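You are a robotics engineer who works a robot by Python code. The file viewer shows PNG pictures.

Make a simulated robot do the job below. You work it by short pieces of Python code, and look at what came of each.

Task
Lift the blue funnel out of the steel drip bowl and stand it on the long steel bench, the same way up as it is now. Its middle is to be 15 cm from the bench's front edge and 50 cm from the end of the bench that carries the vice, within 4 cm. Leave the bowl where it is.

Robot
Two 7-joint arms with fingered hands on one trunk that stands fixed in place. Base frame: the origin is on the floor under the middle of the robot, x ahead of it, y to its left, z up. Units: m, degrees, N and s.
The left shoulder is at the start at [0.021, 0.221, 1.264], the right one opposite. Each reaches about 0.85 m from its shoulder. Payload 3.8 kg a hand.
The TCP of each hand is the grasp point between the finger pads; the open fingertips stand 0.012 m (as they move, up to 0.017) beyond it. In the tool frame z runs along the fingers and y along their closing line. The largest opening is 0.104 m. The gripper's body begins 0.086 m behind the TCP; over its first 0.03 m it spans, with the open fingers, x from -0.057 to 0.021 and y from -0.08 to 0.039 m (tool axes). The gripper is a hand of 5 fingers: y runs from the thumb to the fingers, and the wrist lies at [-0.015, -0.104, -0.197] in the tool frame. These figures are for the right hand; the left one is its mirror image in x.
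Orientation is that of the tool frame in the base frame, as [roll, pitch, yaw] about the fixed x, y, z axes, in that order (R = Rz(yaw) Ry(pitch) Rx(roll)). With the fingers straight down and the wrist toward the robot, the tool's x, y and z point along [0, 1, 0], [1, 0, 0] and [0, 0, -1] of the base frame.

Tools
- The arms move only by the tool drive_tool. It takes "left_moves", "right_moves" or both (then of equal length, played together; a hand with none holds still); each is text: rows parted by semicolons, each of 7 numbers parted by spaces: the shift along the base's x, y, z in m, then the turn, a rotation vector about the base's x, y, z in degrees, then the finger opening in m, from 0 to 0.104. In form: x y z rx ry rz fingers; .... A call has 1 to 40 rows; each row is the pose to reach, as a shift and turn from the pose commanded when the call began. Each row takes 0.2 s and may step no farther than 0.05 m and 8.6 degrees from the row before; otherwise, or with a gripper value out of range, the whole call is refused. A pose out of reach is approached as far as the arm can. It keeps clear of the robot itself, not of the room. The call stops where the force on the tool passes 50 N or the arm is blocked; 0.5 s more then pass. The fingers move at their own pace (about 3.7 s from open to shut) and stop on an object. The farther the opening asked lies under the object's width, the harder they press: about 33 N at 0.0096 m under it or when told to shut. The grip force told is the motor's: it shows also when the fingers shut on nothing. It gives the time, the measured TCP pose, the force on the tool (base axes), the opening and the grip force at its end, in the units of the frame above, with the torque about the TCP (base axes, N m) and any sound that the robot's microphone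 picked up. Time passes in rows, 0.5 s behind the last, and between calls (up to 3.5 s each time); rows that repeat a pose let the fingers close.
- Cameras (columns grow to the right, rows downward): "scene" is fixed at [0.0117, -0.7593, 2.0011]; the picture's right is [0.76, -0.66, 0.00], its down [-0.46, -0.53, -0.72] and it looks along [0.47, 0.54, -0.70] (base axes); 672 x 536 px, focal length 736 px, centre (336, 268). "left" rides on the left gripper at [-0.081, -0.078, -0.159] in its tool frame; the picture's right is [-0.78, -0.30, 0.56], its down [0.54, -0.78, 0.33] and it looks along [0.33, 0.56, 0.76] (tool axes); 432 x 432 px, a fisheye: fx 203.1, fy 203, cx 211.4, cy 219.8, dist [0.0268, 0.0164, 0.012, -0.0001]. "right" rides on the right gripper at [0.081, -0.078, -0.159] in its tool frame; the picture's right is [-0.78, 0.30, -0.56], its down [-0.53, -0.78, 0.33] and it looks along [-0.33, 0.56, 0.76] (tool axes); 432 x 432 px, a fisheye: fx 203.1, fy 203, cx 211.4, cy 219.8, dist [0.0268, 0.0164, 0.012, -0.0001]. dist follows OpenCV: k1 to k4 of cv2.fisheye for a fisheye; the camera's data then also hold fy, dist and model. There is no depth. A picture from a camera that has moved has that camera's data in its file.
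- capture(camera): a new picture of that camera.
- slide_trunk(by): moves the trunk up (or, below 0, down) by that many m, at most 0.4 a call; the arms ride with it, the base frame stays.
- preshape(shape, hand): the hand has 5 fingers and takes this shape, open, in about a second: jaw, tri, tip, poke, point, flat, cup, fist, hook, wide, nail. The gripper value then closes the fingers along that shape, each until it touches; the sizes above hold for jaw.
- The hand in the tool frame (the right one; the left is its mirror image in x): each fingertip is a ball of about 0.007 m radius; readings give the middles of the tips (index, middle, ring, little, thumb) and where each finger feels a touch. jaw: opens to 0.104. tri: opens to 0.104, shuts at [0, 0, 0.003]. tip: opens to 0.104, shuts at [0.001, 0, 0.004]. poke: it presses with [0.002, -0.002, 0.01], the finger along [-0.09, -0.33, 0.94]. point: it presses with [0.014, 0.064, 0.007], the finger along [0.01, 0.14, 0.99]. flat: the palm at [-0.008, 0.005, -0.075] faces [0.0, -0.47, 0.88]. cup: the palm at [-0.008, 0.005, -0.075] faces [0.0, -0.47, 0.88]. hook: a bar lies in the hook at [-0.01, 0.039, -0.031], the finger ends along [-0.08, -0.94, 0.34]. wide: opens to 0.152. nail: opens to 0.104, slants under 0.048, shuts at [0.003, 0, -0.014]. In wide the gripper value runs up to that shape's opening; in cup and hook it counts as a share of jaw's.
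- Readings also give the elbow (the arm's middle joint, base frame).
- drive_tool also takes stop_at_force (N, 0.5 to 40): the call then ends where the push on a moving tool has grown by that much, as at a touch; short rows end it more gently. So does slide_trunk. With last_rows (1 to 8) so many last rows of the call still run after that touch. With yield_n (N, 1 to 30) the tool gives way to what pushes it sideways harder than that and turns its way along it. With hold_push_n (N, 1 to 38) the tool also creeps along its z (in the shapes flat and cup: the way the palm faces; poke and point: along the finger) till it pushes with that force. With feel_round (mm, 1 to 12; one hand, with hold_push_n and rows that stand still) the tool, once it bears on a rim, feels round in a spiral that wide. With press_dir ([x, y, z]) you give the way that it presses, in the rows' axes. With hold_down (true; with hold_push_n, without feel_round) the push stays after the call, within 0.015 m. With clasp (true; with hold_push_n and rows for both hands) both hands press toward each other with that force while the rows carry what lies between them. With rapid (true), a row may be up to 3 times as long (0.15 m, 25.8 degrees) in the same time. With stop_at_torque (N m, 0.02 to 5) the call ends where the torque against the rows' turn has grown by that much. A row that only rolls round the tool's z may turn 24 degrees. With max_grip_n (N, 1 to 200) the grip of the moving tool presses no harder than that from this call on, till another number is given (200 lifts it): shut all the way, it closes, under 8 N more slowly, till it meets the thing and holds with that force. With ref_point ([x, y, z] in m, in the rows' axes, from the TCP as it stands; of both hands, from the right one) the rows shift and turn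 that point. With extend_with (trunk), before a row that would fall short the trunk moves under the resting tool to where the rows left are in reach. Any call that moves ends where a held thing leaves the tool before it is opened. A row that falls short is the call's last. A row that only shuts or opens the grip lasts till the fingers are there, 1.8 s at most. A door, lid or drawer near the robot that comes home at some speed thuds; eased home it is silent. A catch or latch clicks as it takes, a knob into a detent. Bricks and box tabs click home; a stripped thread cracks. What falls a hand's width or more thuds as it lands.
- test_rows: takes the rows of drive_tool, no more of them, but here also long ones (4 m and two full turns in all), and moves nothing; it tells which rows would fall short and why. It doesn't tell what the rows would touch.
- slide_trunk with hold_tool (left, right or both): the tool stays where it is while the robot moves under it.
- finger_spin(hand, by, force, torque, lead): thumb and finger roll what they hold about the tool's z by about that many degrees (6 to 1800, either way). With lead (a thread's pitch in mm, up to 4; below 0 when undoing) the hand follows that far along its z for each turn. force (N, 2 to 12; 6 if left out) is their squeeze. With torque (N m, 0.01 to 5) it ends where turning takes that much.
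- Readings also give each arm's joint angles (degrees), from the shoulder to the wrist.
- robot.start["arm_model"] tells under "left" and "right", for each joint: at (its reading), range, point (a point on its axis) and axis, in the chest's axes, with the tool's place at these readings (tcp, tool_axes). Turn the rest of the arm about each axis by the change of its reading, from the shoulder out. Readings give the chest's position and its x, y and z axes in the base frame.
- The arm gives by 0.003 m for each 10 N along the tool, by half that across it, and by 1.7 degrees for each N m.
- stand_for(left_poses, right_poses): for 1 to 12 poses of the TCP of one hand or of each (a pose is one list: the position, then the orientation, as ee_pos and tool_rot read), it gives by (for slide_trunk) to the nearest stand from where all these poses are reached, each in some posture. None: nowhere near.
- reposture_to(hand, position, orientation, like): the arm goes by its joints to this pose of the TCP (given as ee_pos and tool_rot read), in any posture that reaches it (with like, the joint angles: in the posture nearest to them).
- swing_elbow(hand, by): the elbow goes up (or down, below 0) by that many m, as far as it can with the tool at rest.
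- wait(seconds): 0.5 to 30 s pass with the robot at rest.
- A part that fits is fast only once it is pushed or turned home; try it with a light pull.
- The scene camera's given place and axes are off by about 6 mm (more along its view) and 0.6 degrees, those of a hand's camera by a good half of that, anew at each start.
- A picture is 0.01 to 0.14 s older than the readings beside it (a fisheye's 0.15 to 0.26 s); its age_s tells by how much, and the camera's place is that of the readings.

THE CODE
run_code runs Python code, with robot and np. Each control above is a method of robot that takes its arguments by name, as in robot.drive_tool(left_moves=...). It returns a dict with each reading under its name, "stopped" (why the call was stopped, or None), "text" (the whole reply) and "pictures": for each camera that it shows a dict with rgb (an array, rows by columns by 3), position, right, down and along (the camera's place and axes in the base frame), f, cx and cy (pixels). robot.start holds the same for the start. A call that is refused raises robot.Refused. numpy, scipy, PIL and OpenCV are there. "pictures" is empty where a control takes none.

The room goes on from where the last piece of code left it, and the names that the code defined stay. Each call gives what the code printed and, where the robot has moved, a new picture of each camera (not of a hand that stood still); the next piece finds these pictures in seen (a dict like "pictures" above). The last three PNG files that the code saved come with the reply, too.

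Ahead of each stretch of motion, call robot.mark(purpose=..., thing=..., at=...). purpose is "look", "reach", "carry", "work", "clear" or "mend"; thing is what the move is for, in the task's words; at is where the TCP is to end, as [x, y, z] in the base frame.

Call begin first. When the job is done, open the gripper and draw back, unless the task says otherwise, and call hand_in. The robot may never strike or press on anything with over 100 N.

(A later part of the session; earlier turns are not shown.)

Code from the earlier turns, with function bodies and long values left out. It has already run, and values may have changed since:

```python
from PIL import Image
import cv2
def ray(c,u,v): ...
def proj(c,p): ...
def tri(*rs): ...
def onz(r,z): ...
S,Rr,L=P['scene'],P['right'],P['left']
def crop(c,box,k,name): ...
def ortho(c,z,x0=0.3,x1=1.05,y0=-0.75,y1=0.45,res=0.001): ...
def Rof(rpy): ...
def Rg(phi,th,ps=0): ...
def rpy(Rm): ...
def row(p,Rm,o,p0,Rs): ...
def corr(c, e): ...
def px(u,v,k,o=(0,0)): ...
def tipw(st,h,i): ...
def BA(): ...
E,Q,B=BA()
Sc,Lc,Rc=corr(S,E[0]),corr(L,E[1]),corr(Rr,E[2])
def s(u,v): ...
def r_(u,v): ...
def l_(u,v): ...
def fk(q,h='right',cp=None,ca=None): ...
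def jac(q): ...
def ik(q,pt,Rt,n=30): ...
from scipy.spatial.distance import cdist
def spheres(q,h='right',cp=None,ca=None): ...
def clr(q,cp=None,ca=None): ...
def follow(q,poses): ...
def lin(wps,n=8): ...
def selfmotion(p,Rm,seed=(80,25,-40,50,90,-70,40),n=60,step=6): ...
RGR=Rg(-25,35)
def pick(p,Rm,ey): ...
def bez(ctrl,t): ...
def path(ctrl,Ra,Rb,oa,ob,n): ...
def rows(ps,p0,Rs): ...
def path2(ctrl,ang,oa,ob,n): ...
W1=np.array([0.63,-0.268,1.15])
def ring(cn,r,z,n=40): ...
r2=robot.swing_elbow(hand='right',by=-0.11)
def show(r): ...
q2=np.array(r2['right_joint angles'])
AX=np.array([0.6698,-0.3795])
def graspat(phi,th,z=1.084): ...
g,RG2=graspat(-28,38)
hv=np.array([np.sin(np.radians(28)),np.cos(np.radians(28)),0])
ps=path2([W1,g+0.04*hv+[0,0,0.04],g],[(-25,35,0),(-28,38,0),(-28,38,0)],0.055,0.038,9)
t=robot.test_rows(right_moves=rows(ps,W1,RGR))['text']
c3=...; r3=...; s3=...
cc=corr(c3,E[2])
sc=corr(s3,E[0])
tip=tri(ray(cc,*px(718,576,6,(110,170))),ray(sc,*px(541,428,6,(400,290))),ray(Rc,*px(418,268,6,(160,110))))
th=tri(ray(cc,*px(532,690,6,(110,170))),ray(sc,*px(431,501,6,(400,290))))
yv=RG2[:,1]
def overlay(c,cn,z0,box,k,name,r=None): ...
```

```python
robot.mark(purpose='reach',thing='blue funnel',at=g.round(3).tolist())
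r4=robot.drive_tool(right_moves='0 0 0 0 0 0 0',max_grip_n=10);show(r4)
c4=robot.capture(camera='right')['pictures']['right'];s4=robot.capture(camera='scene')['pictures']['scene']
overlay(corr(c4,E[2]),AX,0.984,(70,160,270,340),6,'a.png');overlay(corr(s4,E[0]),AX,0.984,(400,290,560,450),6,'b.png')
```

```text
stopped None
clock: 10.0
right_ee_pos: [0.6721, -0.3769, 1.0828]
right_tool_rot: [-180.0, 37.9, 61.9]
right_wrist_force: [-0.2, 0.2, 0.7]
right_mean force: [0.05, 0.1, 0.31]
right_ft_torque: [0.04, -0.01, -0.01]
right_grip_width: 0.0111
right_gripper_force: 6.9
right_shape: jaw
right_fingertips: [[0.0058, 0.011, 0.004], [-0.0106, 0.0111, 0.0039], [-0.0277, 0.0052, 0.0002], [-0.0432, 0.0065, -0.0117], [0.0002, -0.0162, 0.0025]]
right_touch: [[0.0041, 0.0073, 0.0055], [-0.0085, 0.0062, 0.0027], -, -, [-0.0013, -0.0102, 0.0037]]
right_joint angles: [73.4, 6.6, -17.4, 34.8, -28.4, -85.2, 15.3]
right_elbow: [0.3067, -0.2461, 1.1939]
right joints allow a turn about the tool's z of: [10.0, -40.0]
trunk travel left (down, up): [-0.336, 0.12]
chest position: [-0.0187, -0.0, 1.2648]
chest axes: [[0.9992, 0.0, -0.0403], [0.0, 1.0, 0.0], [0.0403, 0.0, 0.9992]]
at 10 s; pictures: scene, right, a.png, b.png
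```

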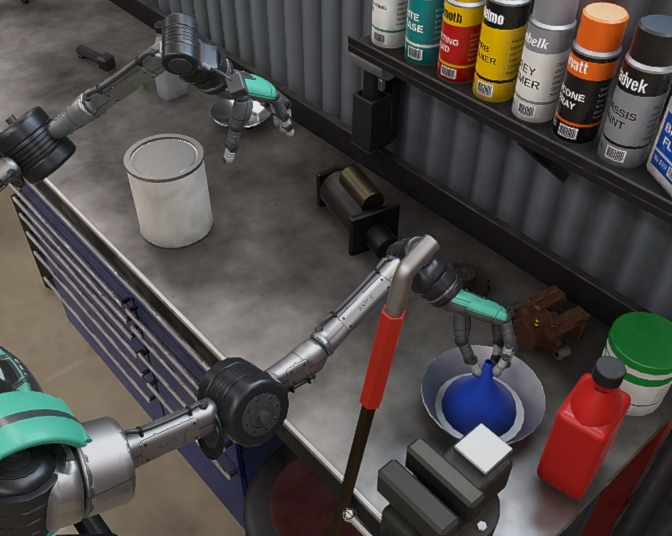

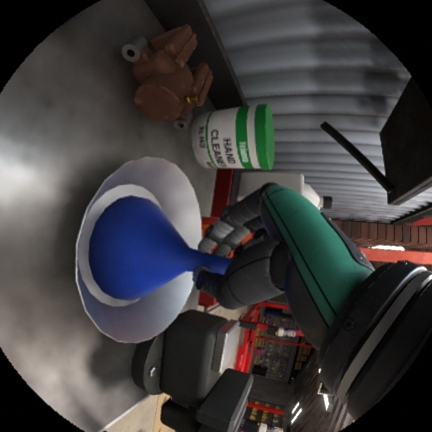

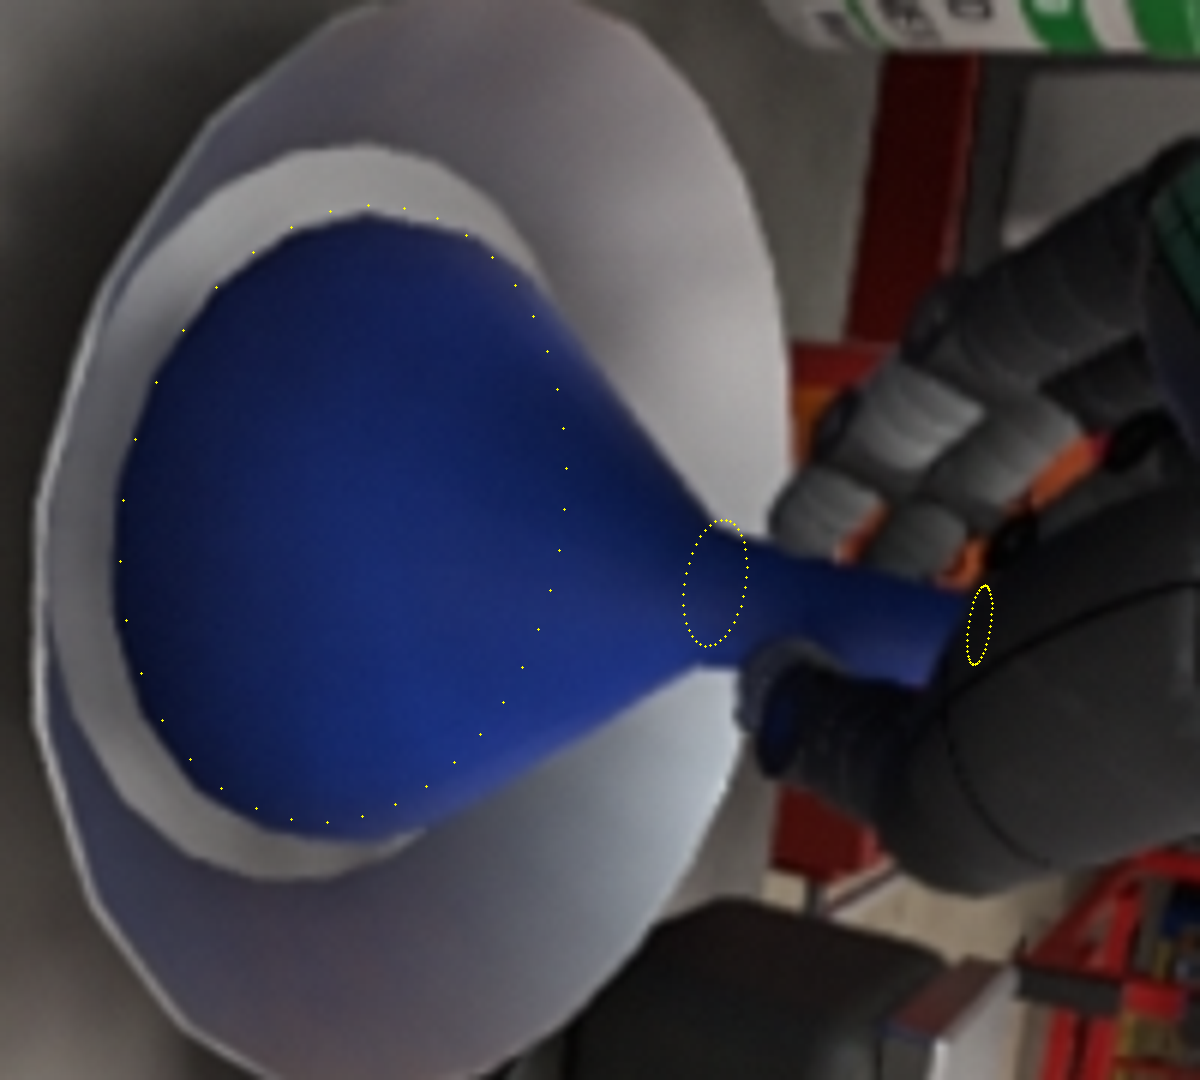

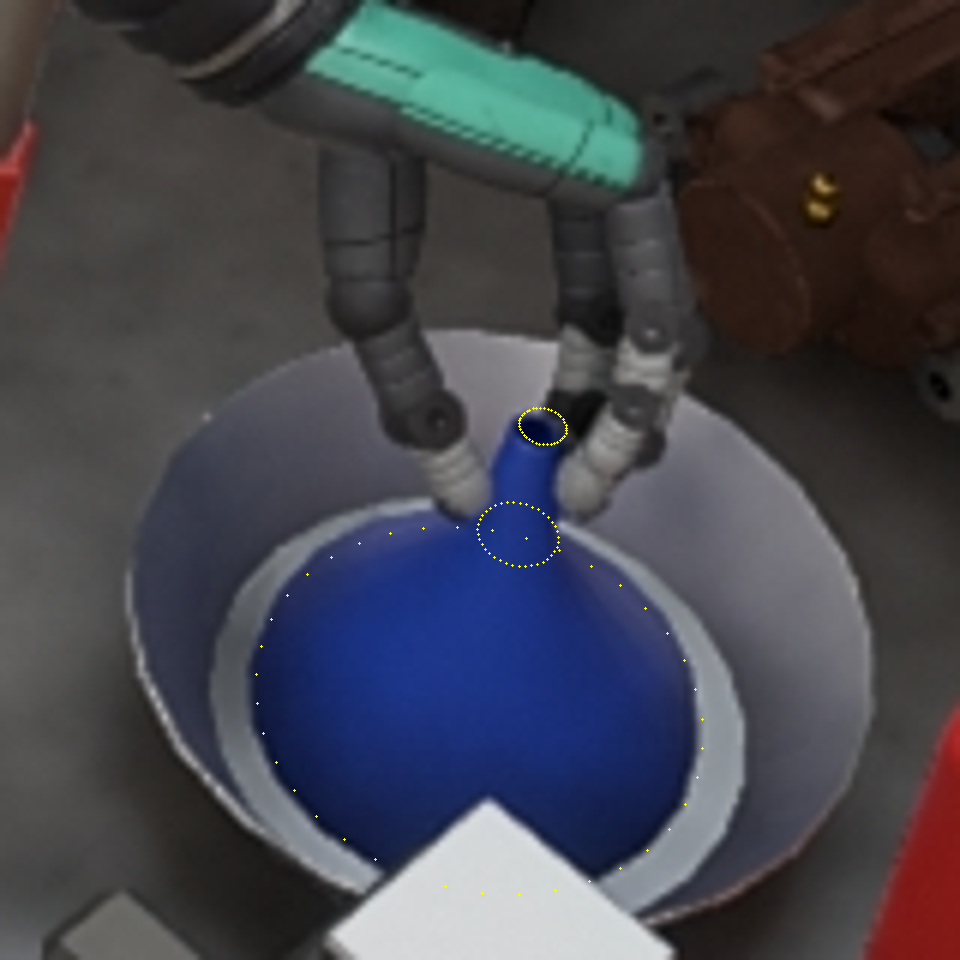

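```python
pm=np.array(r4['right_ee_pos']);Rm4=Rof(r4['right_tool_rot'])
fb_tool=Rm4.T@(np.array([0.6678,-0.378,0.983])-pm)   # funnel's mouth centre in the tool frame
GOAL=np.array([0.561,-0.100])
for phiP in (10,20,30):
    RP=Rg(phiP,38)
    hov=np.r_[GOAL,0.981+0.02]-RP@fb_tool+[0,0,0.0013]
    ps=path2([g,g+[0,0,0.12],[0.66,-0.33,1.19],[0.565,-0.10,1.18],hov],[(-28,38,0),(-28,38,0),(-24,38,0),(phiP,38,0),(phiP,38,0)],0,0,20)
    print(phiP,hov.round(4),robot.test_rows(right_moves=rows(ps,g,RG2))['text'].split('\n')[0])
    o=follow(np.array(r4['right_joint angles']),[(a,b) for a,b,_ in ps])
    bowl=np.vstack([ring([0.669,-0.379],r,z,90) for r,z in zip(np.linspace(0.073,0.099,8),np.linspace(0.983,1.027,8))])
    for (p,Rm,_),(q,e) in zip(ps,o):
        fb=p+Rm@fb_tool
        if phiP==20 or p is ps[-1][0]:print('  ',p.round(3),q.round(0),clr(q),'bowl',cdist(ring(fb,0.062,fb[2],60),bowl).min().round(3))
```

```text
10 [ 0.5637 -0.0963  1.1021] every row is in reach
   [ 0.564 -0.096  1.102] [  47.   -4.  -33.   92.  -24. -104.   -3.] ((0.151, 'elbow'), (0.047, 'wrist/thumb')) bowl 0.14
20 [ 0.563  -0.0959  1.1021] every row is in reach
   [ 0.671 -0.377  1.094] [ 74.   6. -17.  35. -28. -86.  15.] ((0.051, 'fore'), (0.221, 'wrist/fing')) bowl 0.013
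   [ 0.671 -0.376  1.107] [ 75.   6. -17.  35. -28. -87.  14.] ((0.051, 'fore'), (0.217, 'wrist/fing')) bowl 0.02
   [ 0.67  -0.374  1.122] [ 77.   6. -17.  35. -28. -88.  12.] ((0.052, 'fore'), (0.213, 'wrist/fing')) bowl 0.025
   [ 0.669 -0.37   1.136] [ 77.   6. -17.  37. -28. -89.  11.] ((0.054, 'fore'), (0.208, 'wrist/fing')) bowl 0.029
   [ 0.667 -0.364  1.149] [ 77.   6. -17.  40. -28. -91.   9.] ((0.057, 'fore'), (0.199, 'wrist/body')) bowl 0.032
   [ 0.664 -0.354  1.161] [ 76.   6. -17.  44. -27. -93.   7.] ((0.061, 'fore'), (0.185, 'wrist/body')) bowl 0.036
   [ 0.659 -0.34   1.17 ] [ 74.   6. -18.  49. -27. -96.   5.] ((0.068, 'fore'), (0.168, 'wrist/body')) bowl 0.043
   [ 0.652 -0.321  1.175] [ 72.   5. -18.  55. -26. -98.   2.] ((0.076, 'fore'), (0.149, 'wrist/body')) bowl 0.049
   [ 0.644 -0.299  1.179] [  69.    5.  -19.   62.  -25. -100.   -0.] ((0.086, 'fore'), (0.128, 'wrist/body')) bowl 0.052
   [ 0.634 -0.273  1.179] [  66.    4.  -19.   69.  -24. -102.   -3.] ((0.095, 'elbow'), (0.108, 'wrist/body')) bowl 0.052
   [ 0.623 -0.244  1.177] [  63.    3.  -21.   76.  -23. -104.   -5.] ((0.101, 'elbow'), (0.091, 'wrist/body')) bowl 0.05
   [ 0.611 -0.214  1.172] [  60.    2.  -22.   82.  -22. -105.   -7.] ((0.108, 'elbow'), (0.08, 'wrist/body')) bowl 0.047
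   [ 0.6   -0.186  1.166] [  57.    1.  -24.   87.  -21. -105.   -9.] ((0.116, 'elbow'), (0.069, 'cam/thumb')) bowl 0.058
   [ 0.589 -0.159  1.158] [  54.   -0.  -26.   91.  -20. -105.  -10.] ((0.124, 'elbow'), (0.065, 'wrist/thumb')) bowl 0.077
   [ 0.58  -0.137  1.148] [  52.   -1.  -27.   94.  -19. -104.  -11.] ((0.13, 'elbow'), (0.059, 'wrist/thumb')) bowl 0.097
   [ 0.573 -0.12   1.138] [  49.   -2.  -29.   96.  -18. -104.  -11.] ((0.136, 'elbow'), (0.058, 'wrist/thumb')) bowl 0.113
   [ 0.568 -0.108  1.128] [  48.   -2.  -30.   97.  -18. -103.  -11.] ((0.141, 'elbow'), (0.06, 'wrist/thumb')) bowl 0.126
   [ 0.565 -0.1    1.118] [  46.   -2.  -31.   98.  -18. -102.  -11.] ((0.144, 'elbow'), (0.063, 'wrist/thumb')) bowl 0.134
   [ 0.563 -0.097  1.109] [  45.   -1.  -31.   98.  -18. -101.  -11.] ((0.146, 'elbow'), (0.067, 'wrist/thumb')) bowl 0.138
   [ 0.563 -0.096  1.102] [  44.   -1.  -32.   98.  -18. -100.  -10.] ((0.147, 'elbow'), (0.07, 'wrist/thumb')) bowl 0.14
30 [ 0.5623 -0.0956  1.1021] every row is in reach
   [ 0.562 -0.096  1.102] [ 41.   1. -29. 104. -11. -96. -18.] ((0.144, 'elbow'), (0.091, 'wrist/thumb')) bowl 0.14
at 10 s; pictures: scene
```

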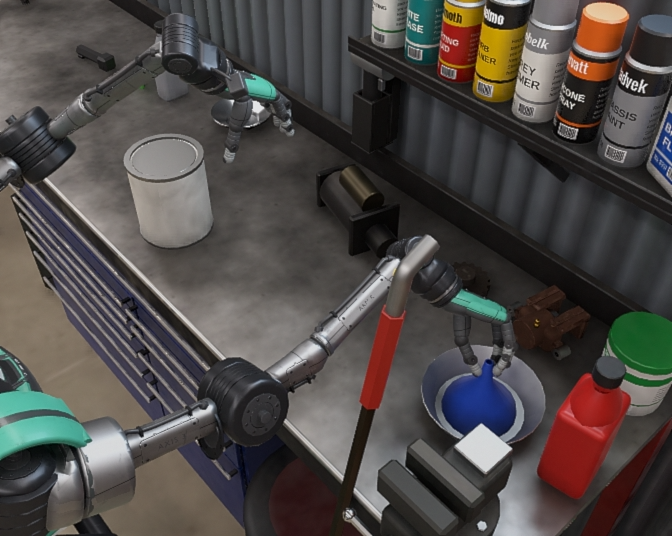

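```python
phiP=30;RP=Rg(phiP,38)
hov=np.r_[GOAL,0.981+0.018]-RP@fb_tool+[0,0,0.0013]
ps=path2([g,g+[0,0,0.12],[0.66,-0.33,1.19],[0.565,-0.10,1.18],hov],[(-28,38,0),(-28,38,0),(-24,38,0),(phiP,38,0),(phiP,38,0)],0,0,22)
robot.mark(purpose='carry',thing='blue funnel',at=(hov-[0,0,0.018]).round(3).tolist())
r5=robot.drive_tool(right_moves=rows(ps,g,RG2));show(r5)
c5=robot.capture(camera='right')['pictures']['right'];s5=robot.capture(camera='scene')['pictures']['scene'];l5=robot.capture(camera='left')['pictures']['left']
fb=np.array(r5['right_ee_pos'])+Rof(r5['right_tool_rot'])@fb_tool;print(fb)
overlay(corr(c5,E[2]),fb,fb[2],(70,160,270,340),6,'a.png');overlay(corr(s5,E[0]),fb,fb[2],(230,220,410,390),6,'b.png');overlay(corr(l5,E[1]),fb,fb[2],(0,0,432,432),3,'c.png')
```

```text
stopped None
clock: 14.9
right_ee_pos: [0.5633, -0.0971, 1.0989]
right_tool_rot: [179.8, 38.1, 119.8]
right_wrist_force: [-0.1, -0.2, -0.4]
right_ft_torque: [0.01, -0.03, 0.0]
right_grip_width: 0.0101
right_gripper_force: 7.2
right_shape: jaw
right_fingertips: [[0.0058, 0.011, 0.004], [-0.0106, 0.0111, 0.0039], [-0.0277, 0.0052, 0.0002], [-0.0429, 0.0055, -0.0121], [0.0, -0.0168, 0.0027]]
right_touch: [[0.0037, 0.0063, 0.0058], [-0.009, 0.0059, 0.004], -, -, [-0.0013, -0.0108, 0.0033]]
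right_joint angles: [49.4, 13.7, -40.8, 104.0, 2.5, -96.9, -4.6]
right_elbow: [0.2494, -0.272, 1.0815]
right joints allow a turn about the tool's z of: [100.0, -130.0]
trunk travel left (down, up): [-0.336, 0.12]
chest position: [-0.0187, -0.0002, 1.2653]
chest axes: [[0.9992, 0.0, -0.04], [0.0, 1.0, 0.0001], [0.04, -0.0001, 0.9992]]
[ 0.56236743 -0.10149549  0.99910246]
at 15 s; pictures: scene, right, a.png, b.png, c.png
```

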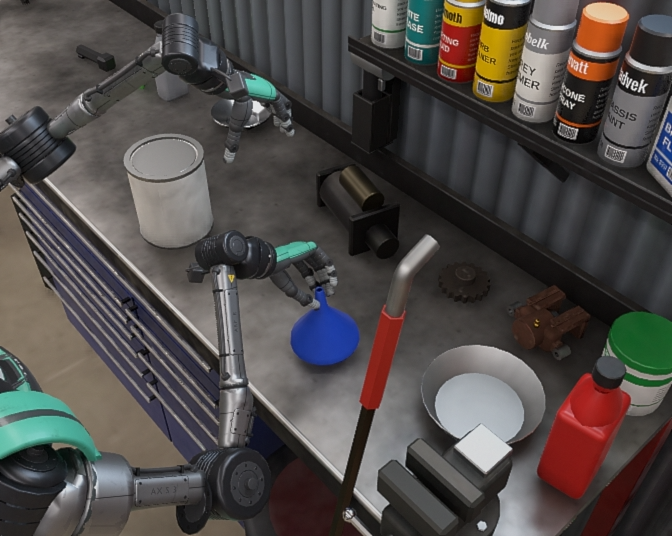

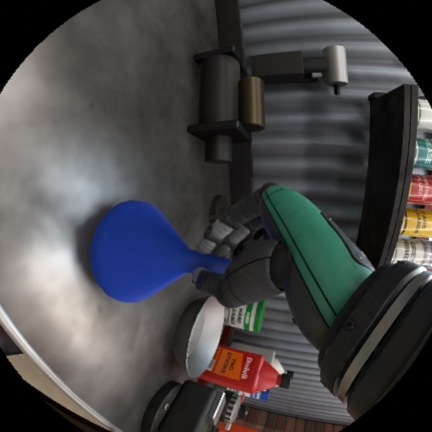

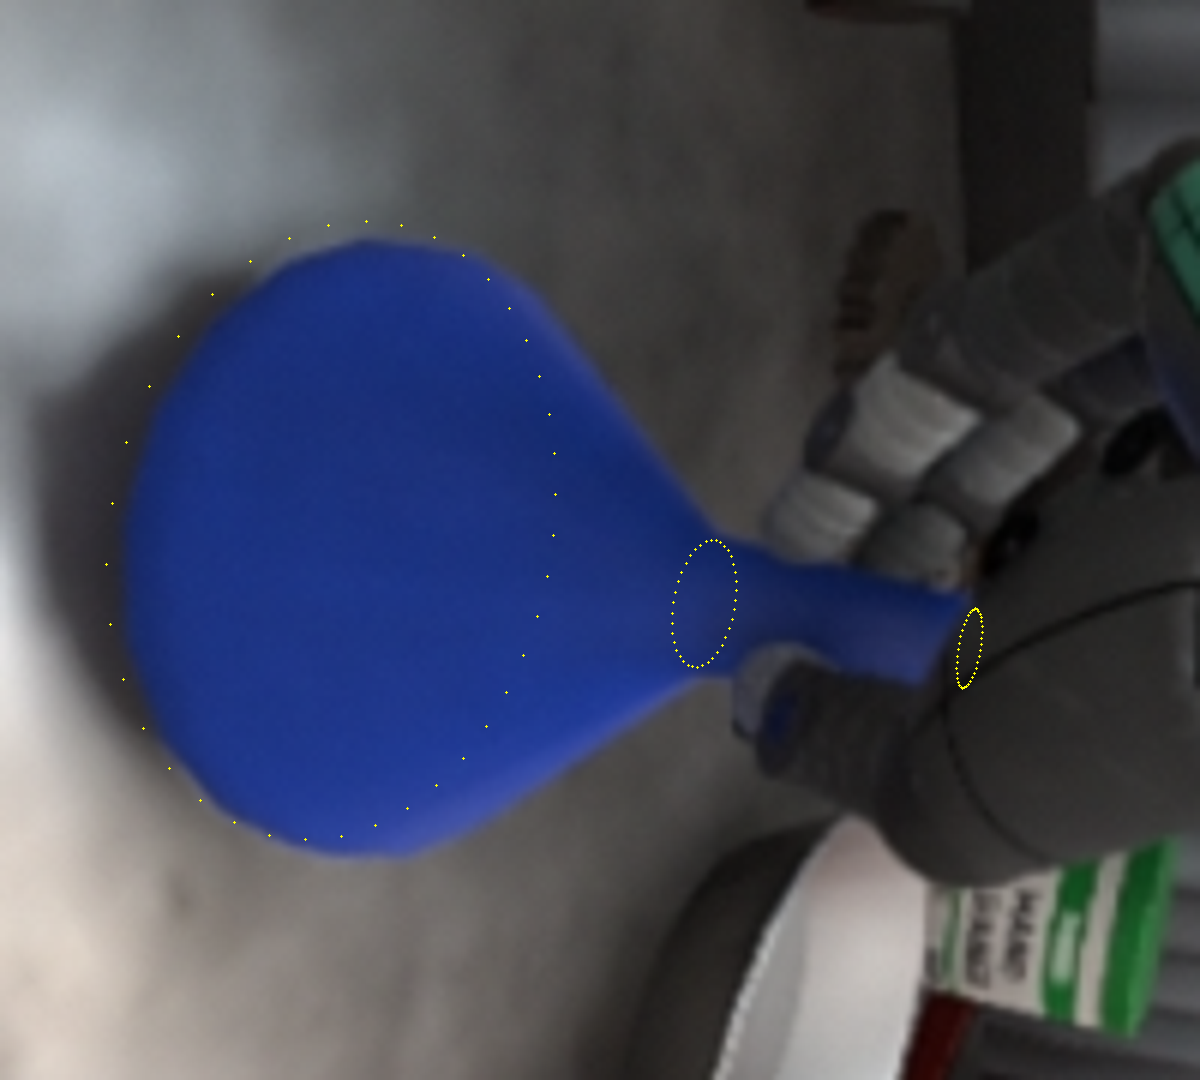

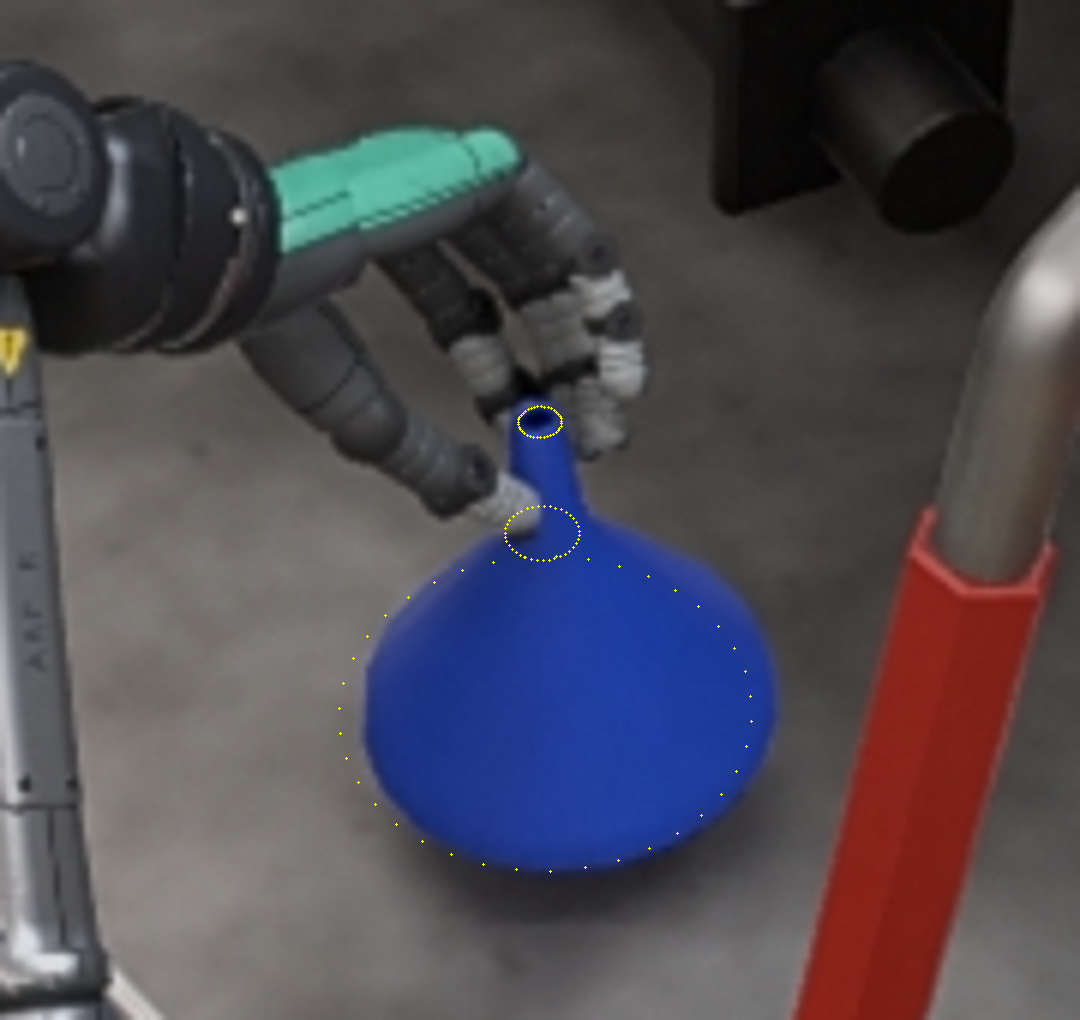

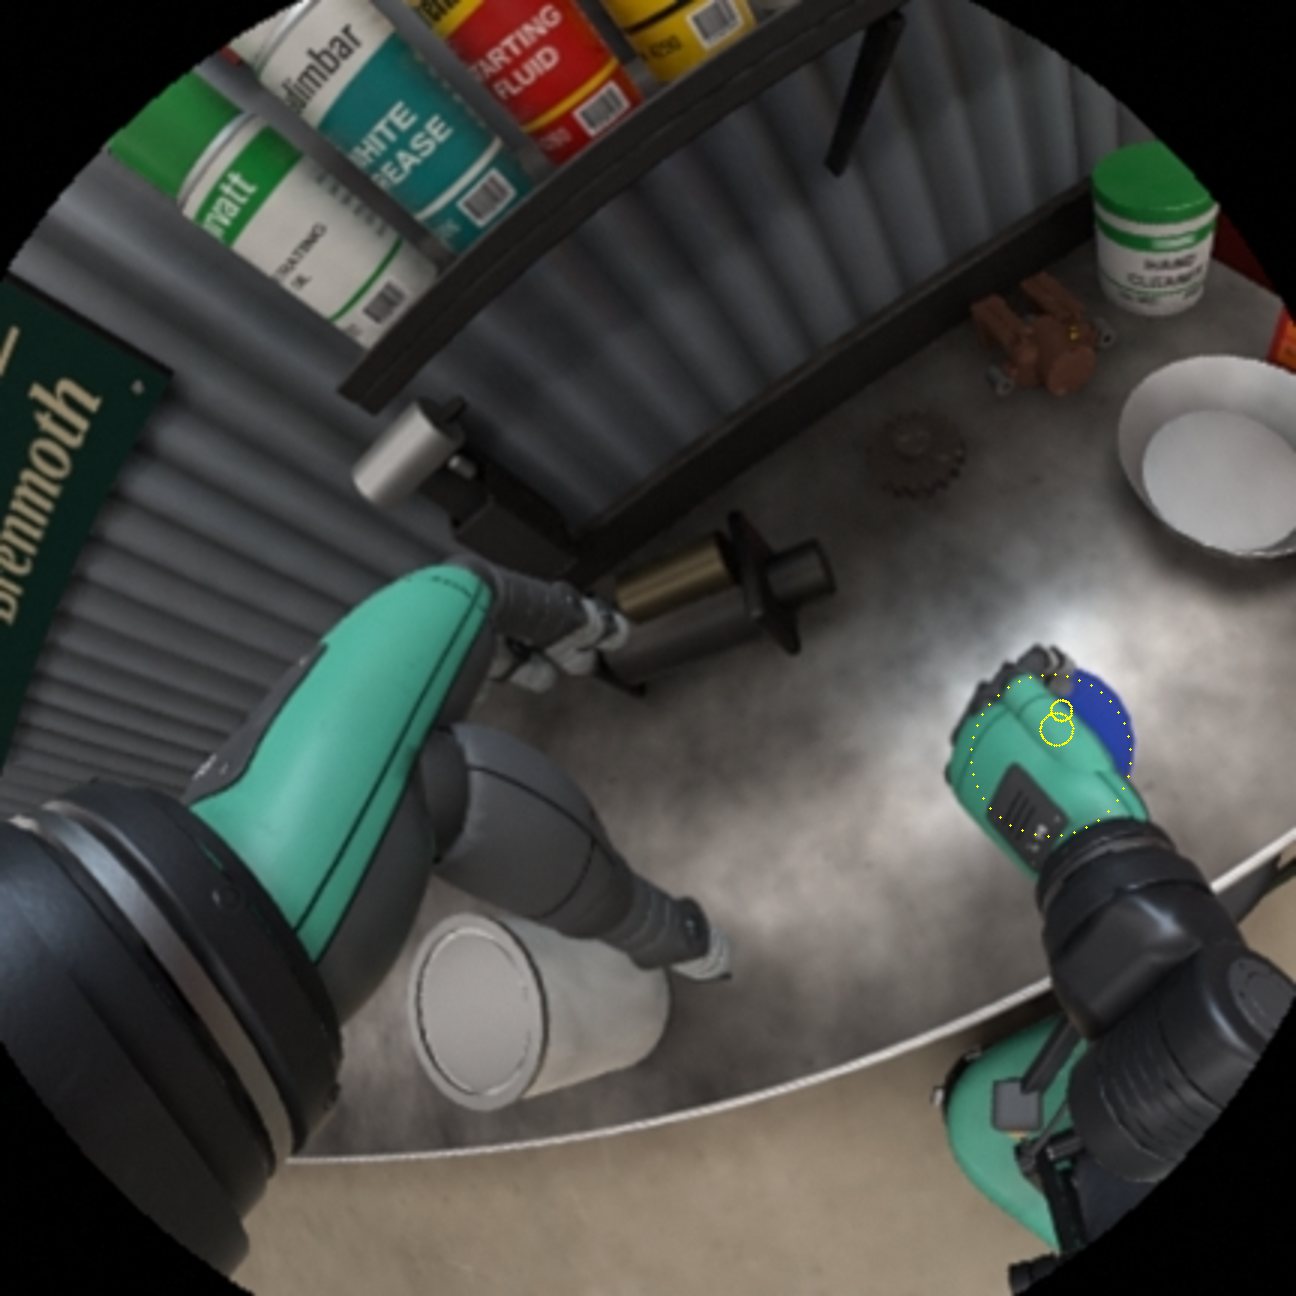

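```python
mv=[]
for i,dz in enumerate((-0.004,-0.008,-0.012,-0.015,-0.017,-0.019,-0.0205)):
    f=min(1,(i+1)/3);mv.append(f'{-0.0015*f:.4f} {0.001*f:.4f} {dz} {3.2*f:.3f} {3.2*f:.3f} 0 0')
robot.mark(purpose='carry',thing='blue funnel',at=(hov+[-0.0015,0.001,-0.019]).round(3).tolist())
r6=robot.drive_tool(right_moves=';'.join(mv),stop_at_force=2.5);show(r6)
c6=robot.capture(camera='right')['pictures']['right'];s6=robot.capture(camera='scene')['pictures']['scene']
overlay(corr(c6,E[2]),GOAL,0.981,(70,160,270,340),6,'a.png');overlay(corr(s6,E[0]),GOAL,0.981,(230,220,410,390),6,'b.png')
```

```text
stopped None
clock: 16.7
right_ee_pos: [0.5611, -0.094, 1.0786]
right_tool_rot: [-178.4, 33.9, 120.9]
right_wrist_force: [0.7, 0.4, 0.6]
right_ft_torque: [-0.03, -0.02, 0.0]
right_grip_width: 0.0102
right_gripper_force: 6.9
right_shape: jaw
right_fingertips: [[0.0058, 0.0101, 0.0052], [-0.0106, 0.0111, 0.0039], [-0.0277, 0.0052, 0.0002], [-0.0429, 0.0055, -0.0121], [0.0, -0.0168, 0.0027]]
right_touch: [[0.0037, 0.0069, 0.006], [-0.0095, 0.0059, 0.0046], -, -, [-0.0012, -0.0107, 0.0042]]
right_joint angles: [47.6, 13.2, -39.0, 102.7, 5.0, -96.2, -4.1]
right_elbow: [0.2413, -0.2689, 1.0769]
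right joints allow a turn about the tool's z of: [100.0, -130.0]
trunk travel left (down, up): [-0.336, 0.12]
chest position: [-0.0188, -0.0001, 1.2653]
chest axes: [[0.9992, 0.0, -0.0399], [0.0, 1.0, 0.0], [0.0399, 0.0, 0.9992]]
at 17 s; pictures: scene, right, a.png, b.png
```

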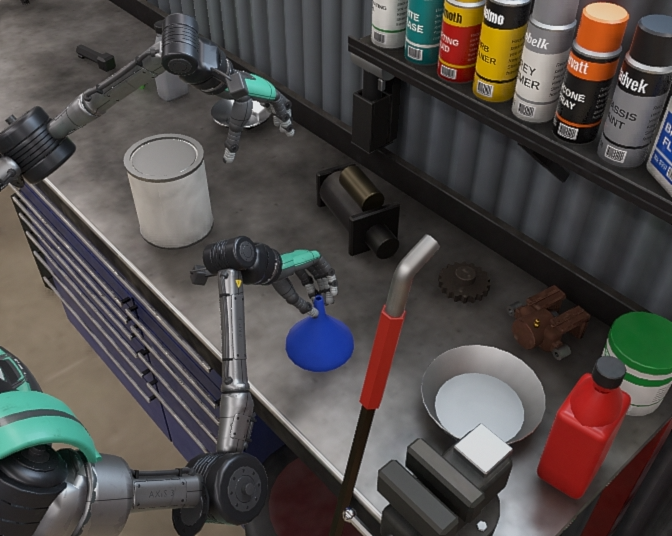

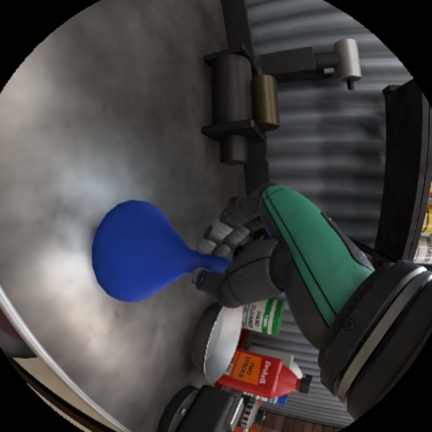

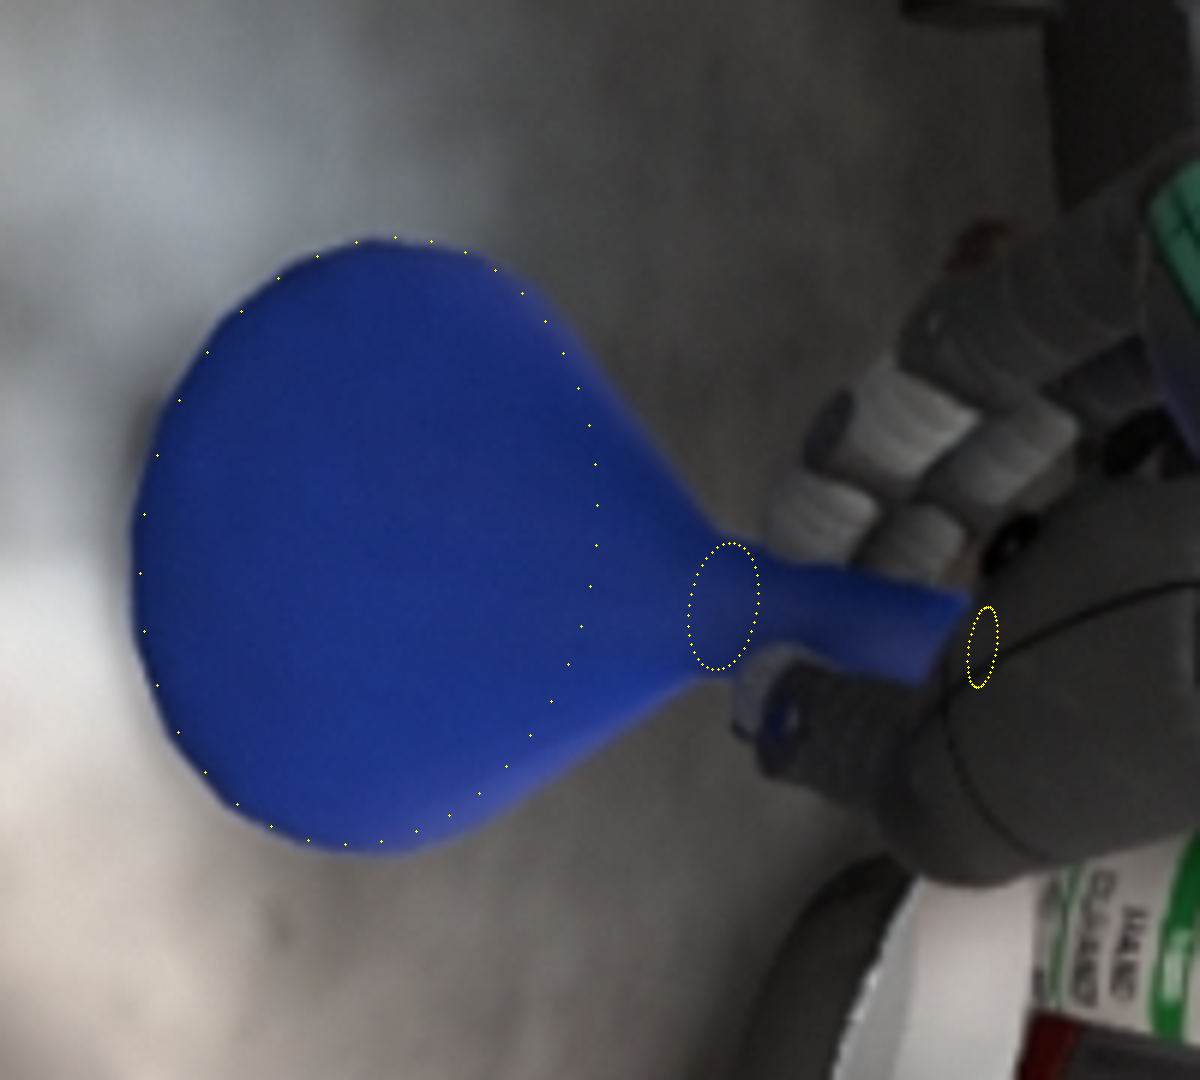

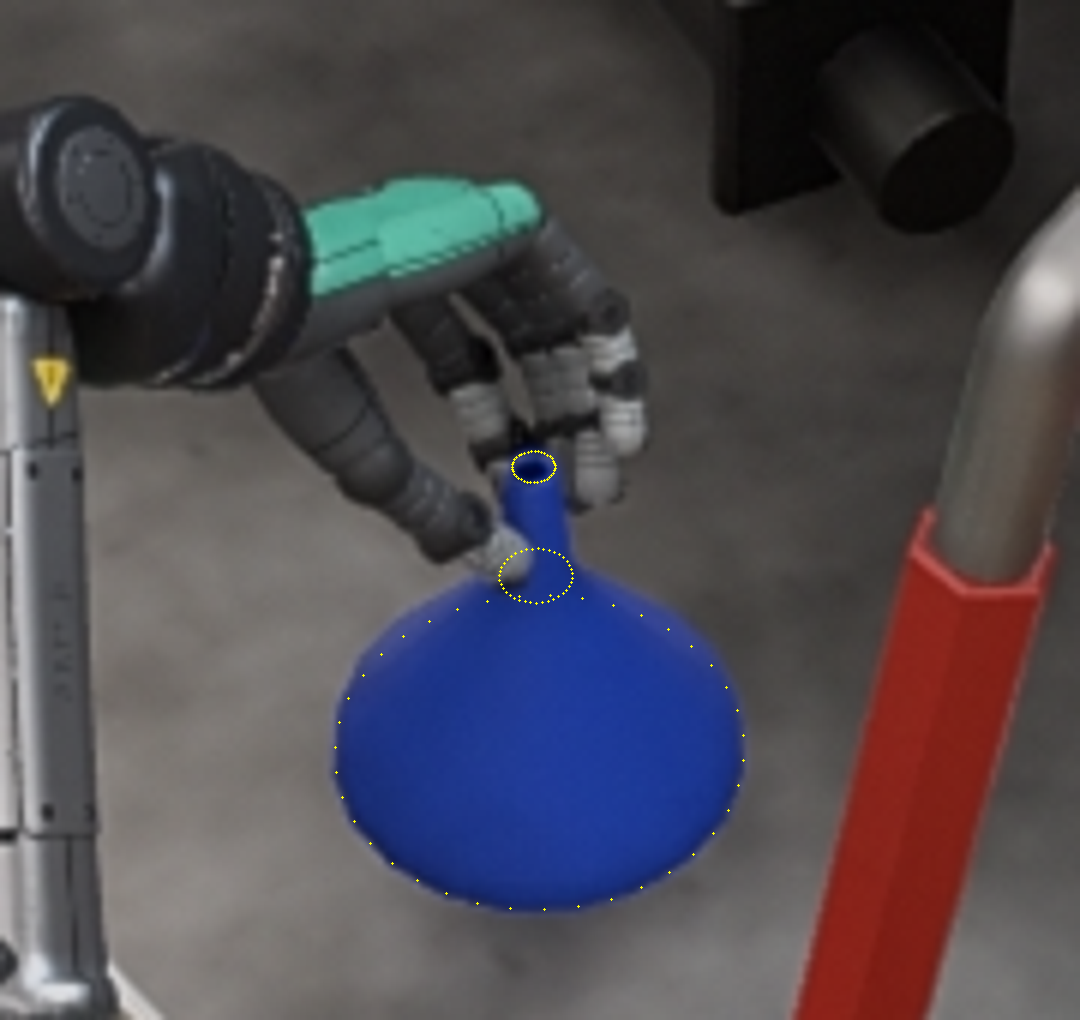

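```python
r7=robot.drive_tool(right_moves='0 0 -0.0012 0 0 0 0;0 0 -0.0024 0 0 0 0;0 0 -0.0036 0 0 0 0',stop_at_force=2.0);show(r7)
```

```text
stopped stopped in row 3 (right hand): the force on the tool changed by as much as was asked; the commanded pose now lies on the row's line, as far along as the tool got
clock: 17.9
right_ee_pos: [0.5607, -0.0939, 1.0782]
right_tool_rot: [-178.4, 33.9, 120.9]
right_wrist_force: [-0.1, -0.2, 1.6]
right_ft_torque: [0.01, -0.02, 0.01]
right_grip_width: 0.011
right_gripper_force: 9.5
right_shape: jaw
right_fingertips: [[0.0058, 0.0101, 0.0052], [-0.0106, 0.0111, 0.0039], [-0.0277, 0.0052, 0.0002], [-0.0429, 0.0055, -0.0121], [0.0, -0.0158, 0.0029]]
right_touch: [[0.0042, 0.0071, 0.0057], [-0.0087, 0.0057, 0.0028], -, -, [-0.0008, -0.011, 0.0035]]
right_joint angles: [47.6, 13.2, -39.0, 102.7, 5.0, -96.2, -4.1]
right_elbow: [0.2413, -0.2689, 1.0769]
right joints allow a turn about the tool's z of: [100.0, -130.0]
trunk travel left (down, up): [-0.336, 0.12]
chest position: [-0.019, -0.0001, 1.2653]
chest axes: [[0.9992, 0.0, -0.0397], [0.0, 1.0, 0.0], [0.0397, 0.0, 0.9992]]
stopped in row 3 (right hand): the force on the tool changed by as much as was asked; the commanded pose now lies on the row's line, as far along as the tool got
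at 18 s; pictures: scene
```

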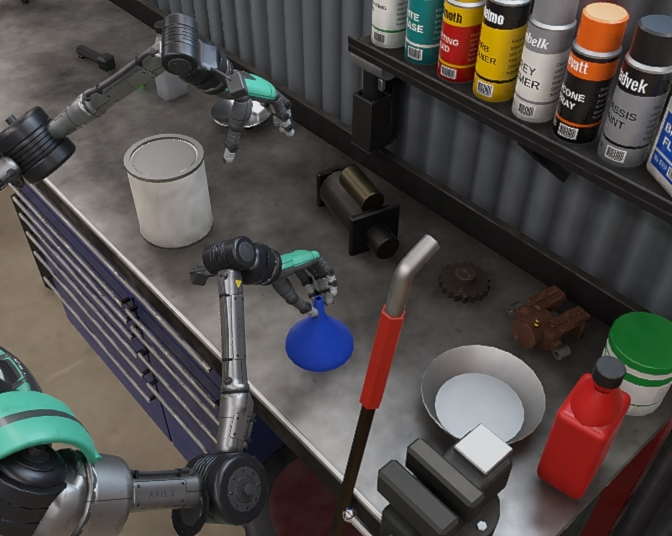

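```python
p7=np.array(r7['right_ee_pos']);R7=Rof(r7['right_tool_rot'])
end=np.array([0.46,-0.09,1.185])
ps=[(p7,R7,0.045)]+path([p7,p7+[-0.015,0.02,0.085],end],R7,R7,0.045,0.085,8)
t=robot.test_rows(right_moves=rows(ps,p7,R7))['text'];print(t)
cs=[clr(q) for q,e in follow(np.array(r7['right_joint angles']),[(a,b) for a,b,_ in ps])];print(cs)
if t.startswith('every') and min(c[0][0] for c in cs)>0.05 and min(c[1][0] for c in cs)>0.02:
    robot.mark(purpose='clear',thing='blue funnel',at=end.tolist())
    r8=robot.drive_tool(right_moves=rows(ps,p7,R7));show(r8)
```

```text
every row is in reach
right fingertips at the last pose, as now bent (base frame): [[0.467, -0.083, 1.179], [0.475, -0.095, 1.188], [0.476, -0.108, 1.201], [0.48, -0.113, 1.219], [0.447, -0.1, 1.184]]
[((0.105, 'elbow'), (0.098, 'wrist/thumb')), ((0.104, 'elbow'), (0.093, 'wrist/thumb')), ((0.102, 'elbow'), (0.084, 'wrist/thumb')), ((0.1, 'elbow'), (0.075, 'body/thumb')), ((0.099, 'elbow'), (0.069, 'body/thumb')), ((0.098, 'elbow'), (0.068, 'body/thumb')), ((0.098, 'elbow'), (0.073, 'palm/thumb')), ((0.097, 'elbow'), (0.076, 'palm/thumb')), ((0.097, 'elbow'), (0.079, 'palm/thumb'))]
stopped None
clock: 21.5
right_ee_pos: [0.4591, -0.0904, 1.1838]
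right_tool_rot: [-178.7, 33.9, 120.8]
right_wrist_force: [-0.1, 0.2, 0.5]
right_ft_torque: [-0.01, 0.0, 0.0]
right_grip_width: 0.0857
right_gripper_force: 0.0
right_shape: jaw
right_fingertips: [[0.0072, 0.0499, 0.004], [-0.0118, 0.0493, 0.0038], [-0.0274, 0.0498, -0.0006], [-0.0432, 0.0503, -0.0148], [0.0004, -0.0508, 0.0028]]
right_joint angles: [70.0, 26.1, -51.5, 121.5, 31.6, -115.0, 16.9]
right_elbow: [0.2817, -0.3308, 1.1767]
right joints allow a turn about the tool's z of: [140.0, -130.0]
trunk travel left (down, up): [-0.336, 0.12]
chest position: [-0.0189, 0.0001, 1.2652]
chest axes: [[0.9992, 0.0, -0.0399], [0.0, 1.0, 0.0], [0.0399, 0.0, 0.9992]]
at 22 s; pictures: scene, right
```

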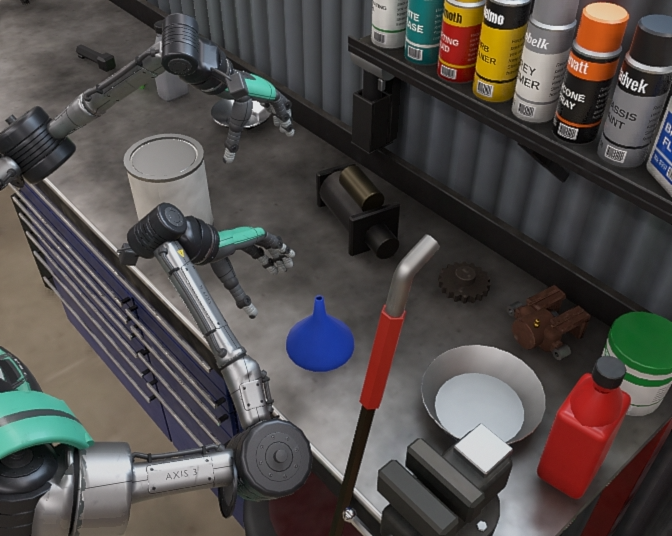

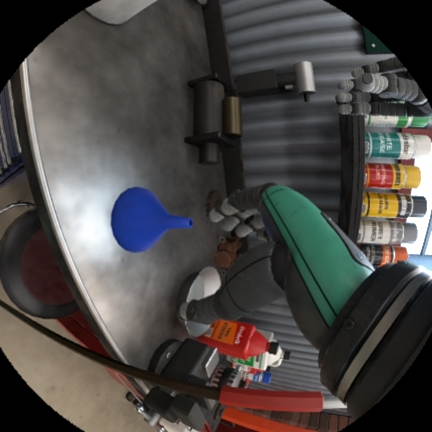

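```python
s9=corr(robot.capture(camera='scene')['pictures']['scene'],E[0]);l9=corr(robot.capture(camera='left')['pictures']['left'],E[1]);c9=corr(robot.capture(camera='right')['pictures']['right'],E[2])
tp=tri(ray(s9,318.7,297.5),ray(c9,190,222.5));print(tp,'from front',tp[0][0]-0.411,'from end',tp[0][1]+0.600)
Image.fromarray(ortho(l9,0.981)).save('a.png');Image.fromarray(ortho(s9,0.981)).save('b.png')
Image.fromarray(np.clip(3*np.abs(s9['rgb'].astype(int)-S['rgb']),0,255).astype(np.uint8)).save('c.png')
```

```text
(array([ 0.5618, -0.0995,  1.101 ]), [0.0004, 0.0004]) from front 0.1508 from end 0.5005
at 22 s; pictures: a.png, b.png, c.png
```

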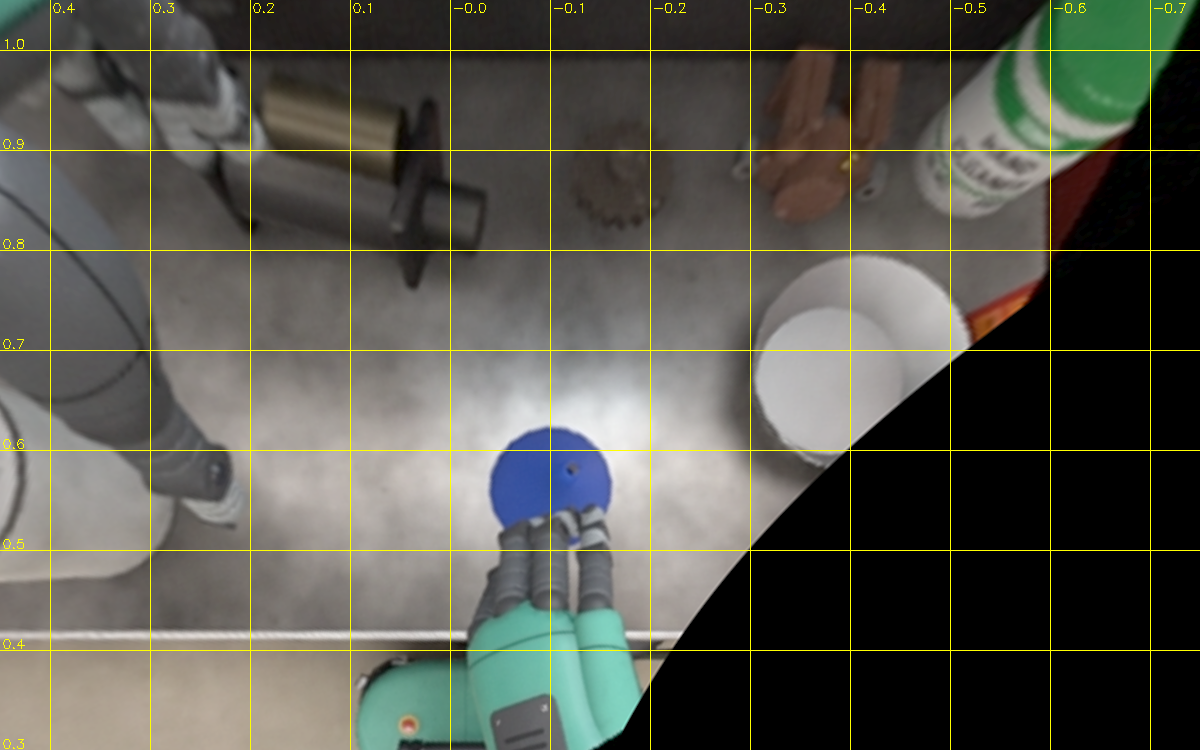

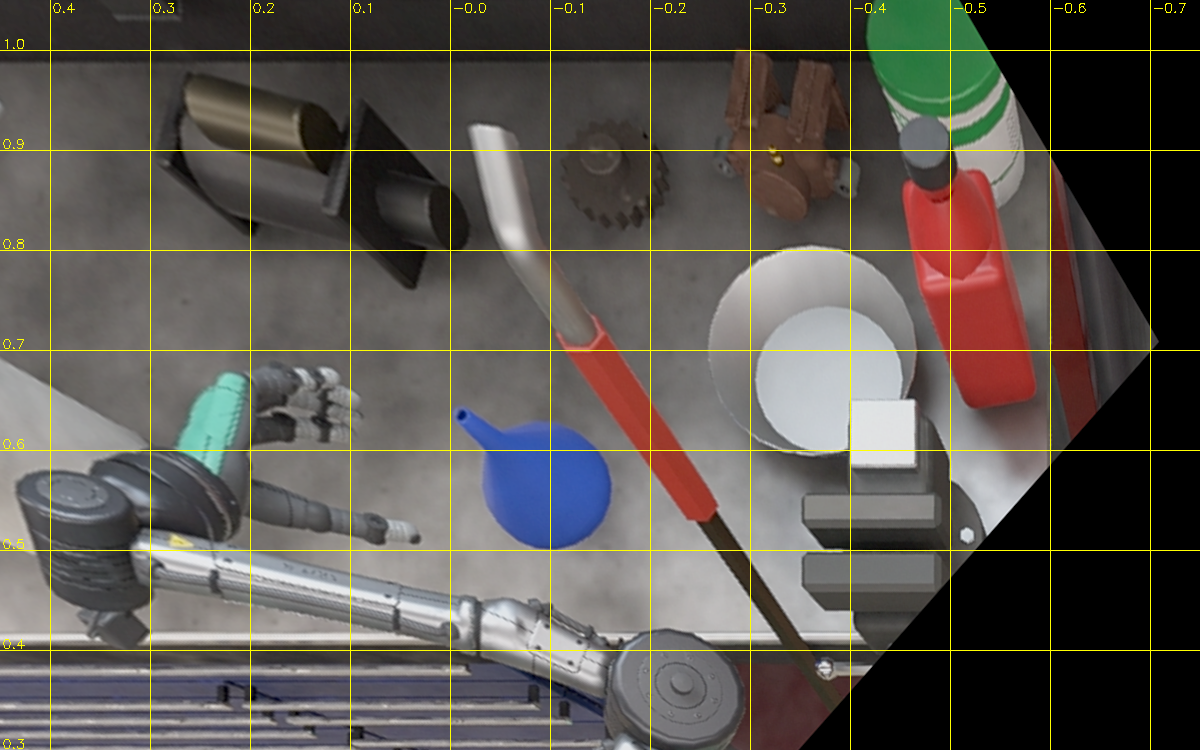

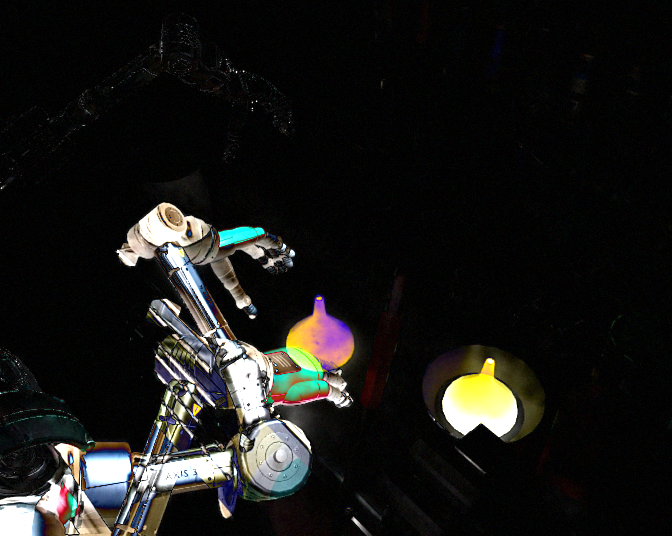

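Request:
hand_in()

```text
Handed in.
```

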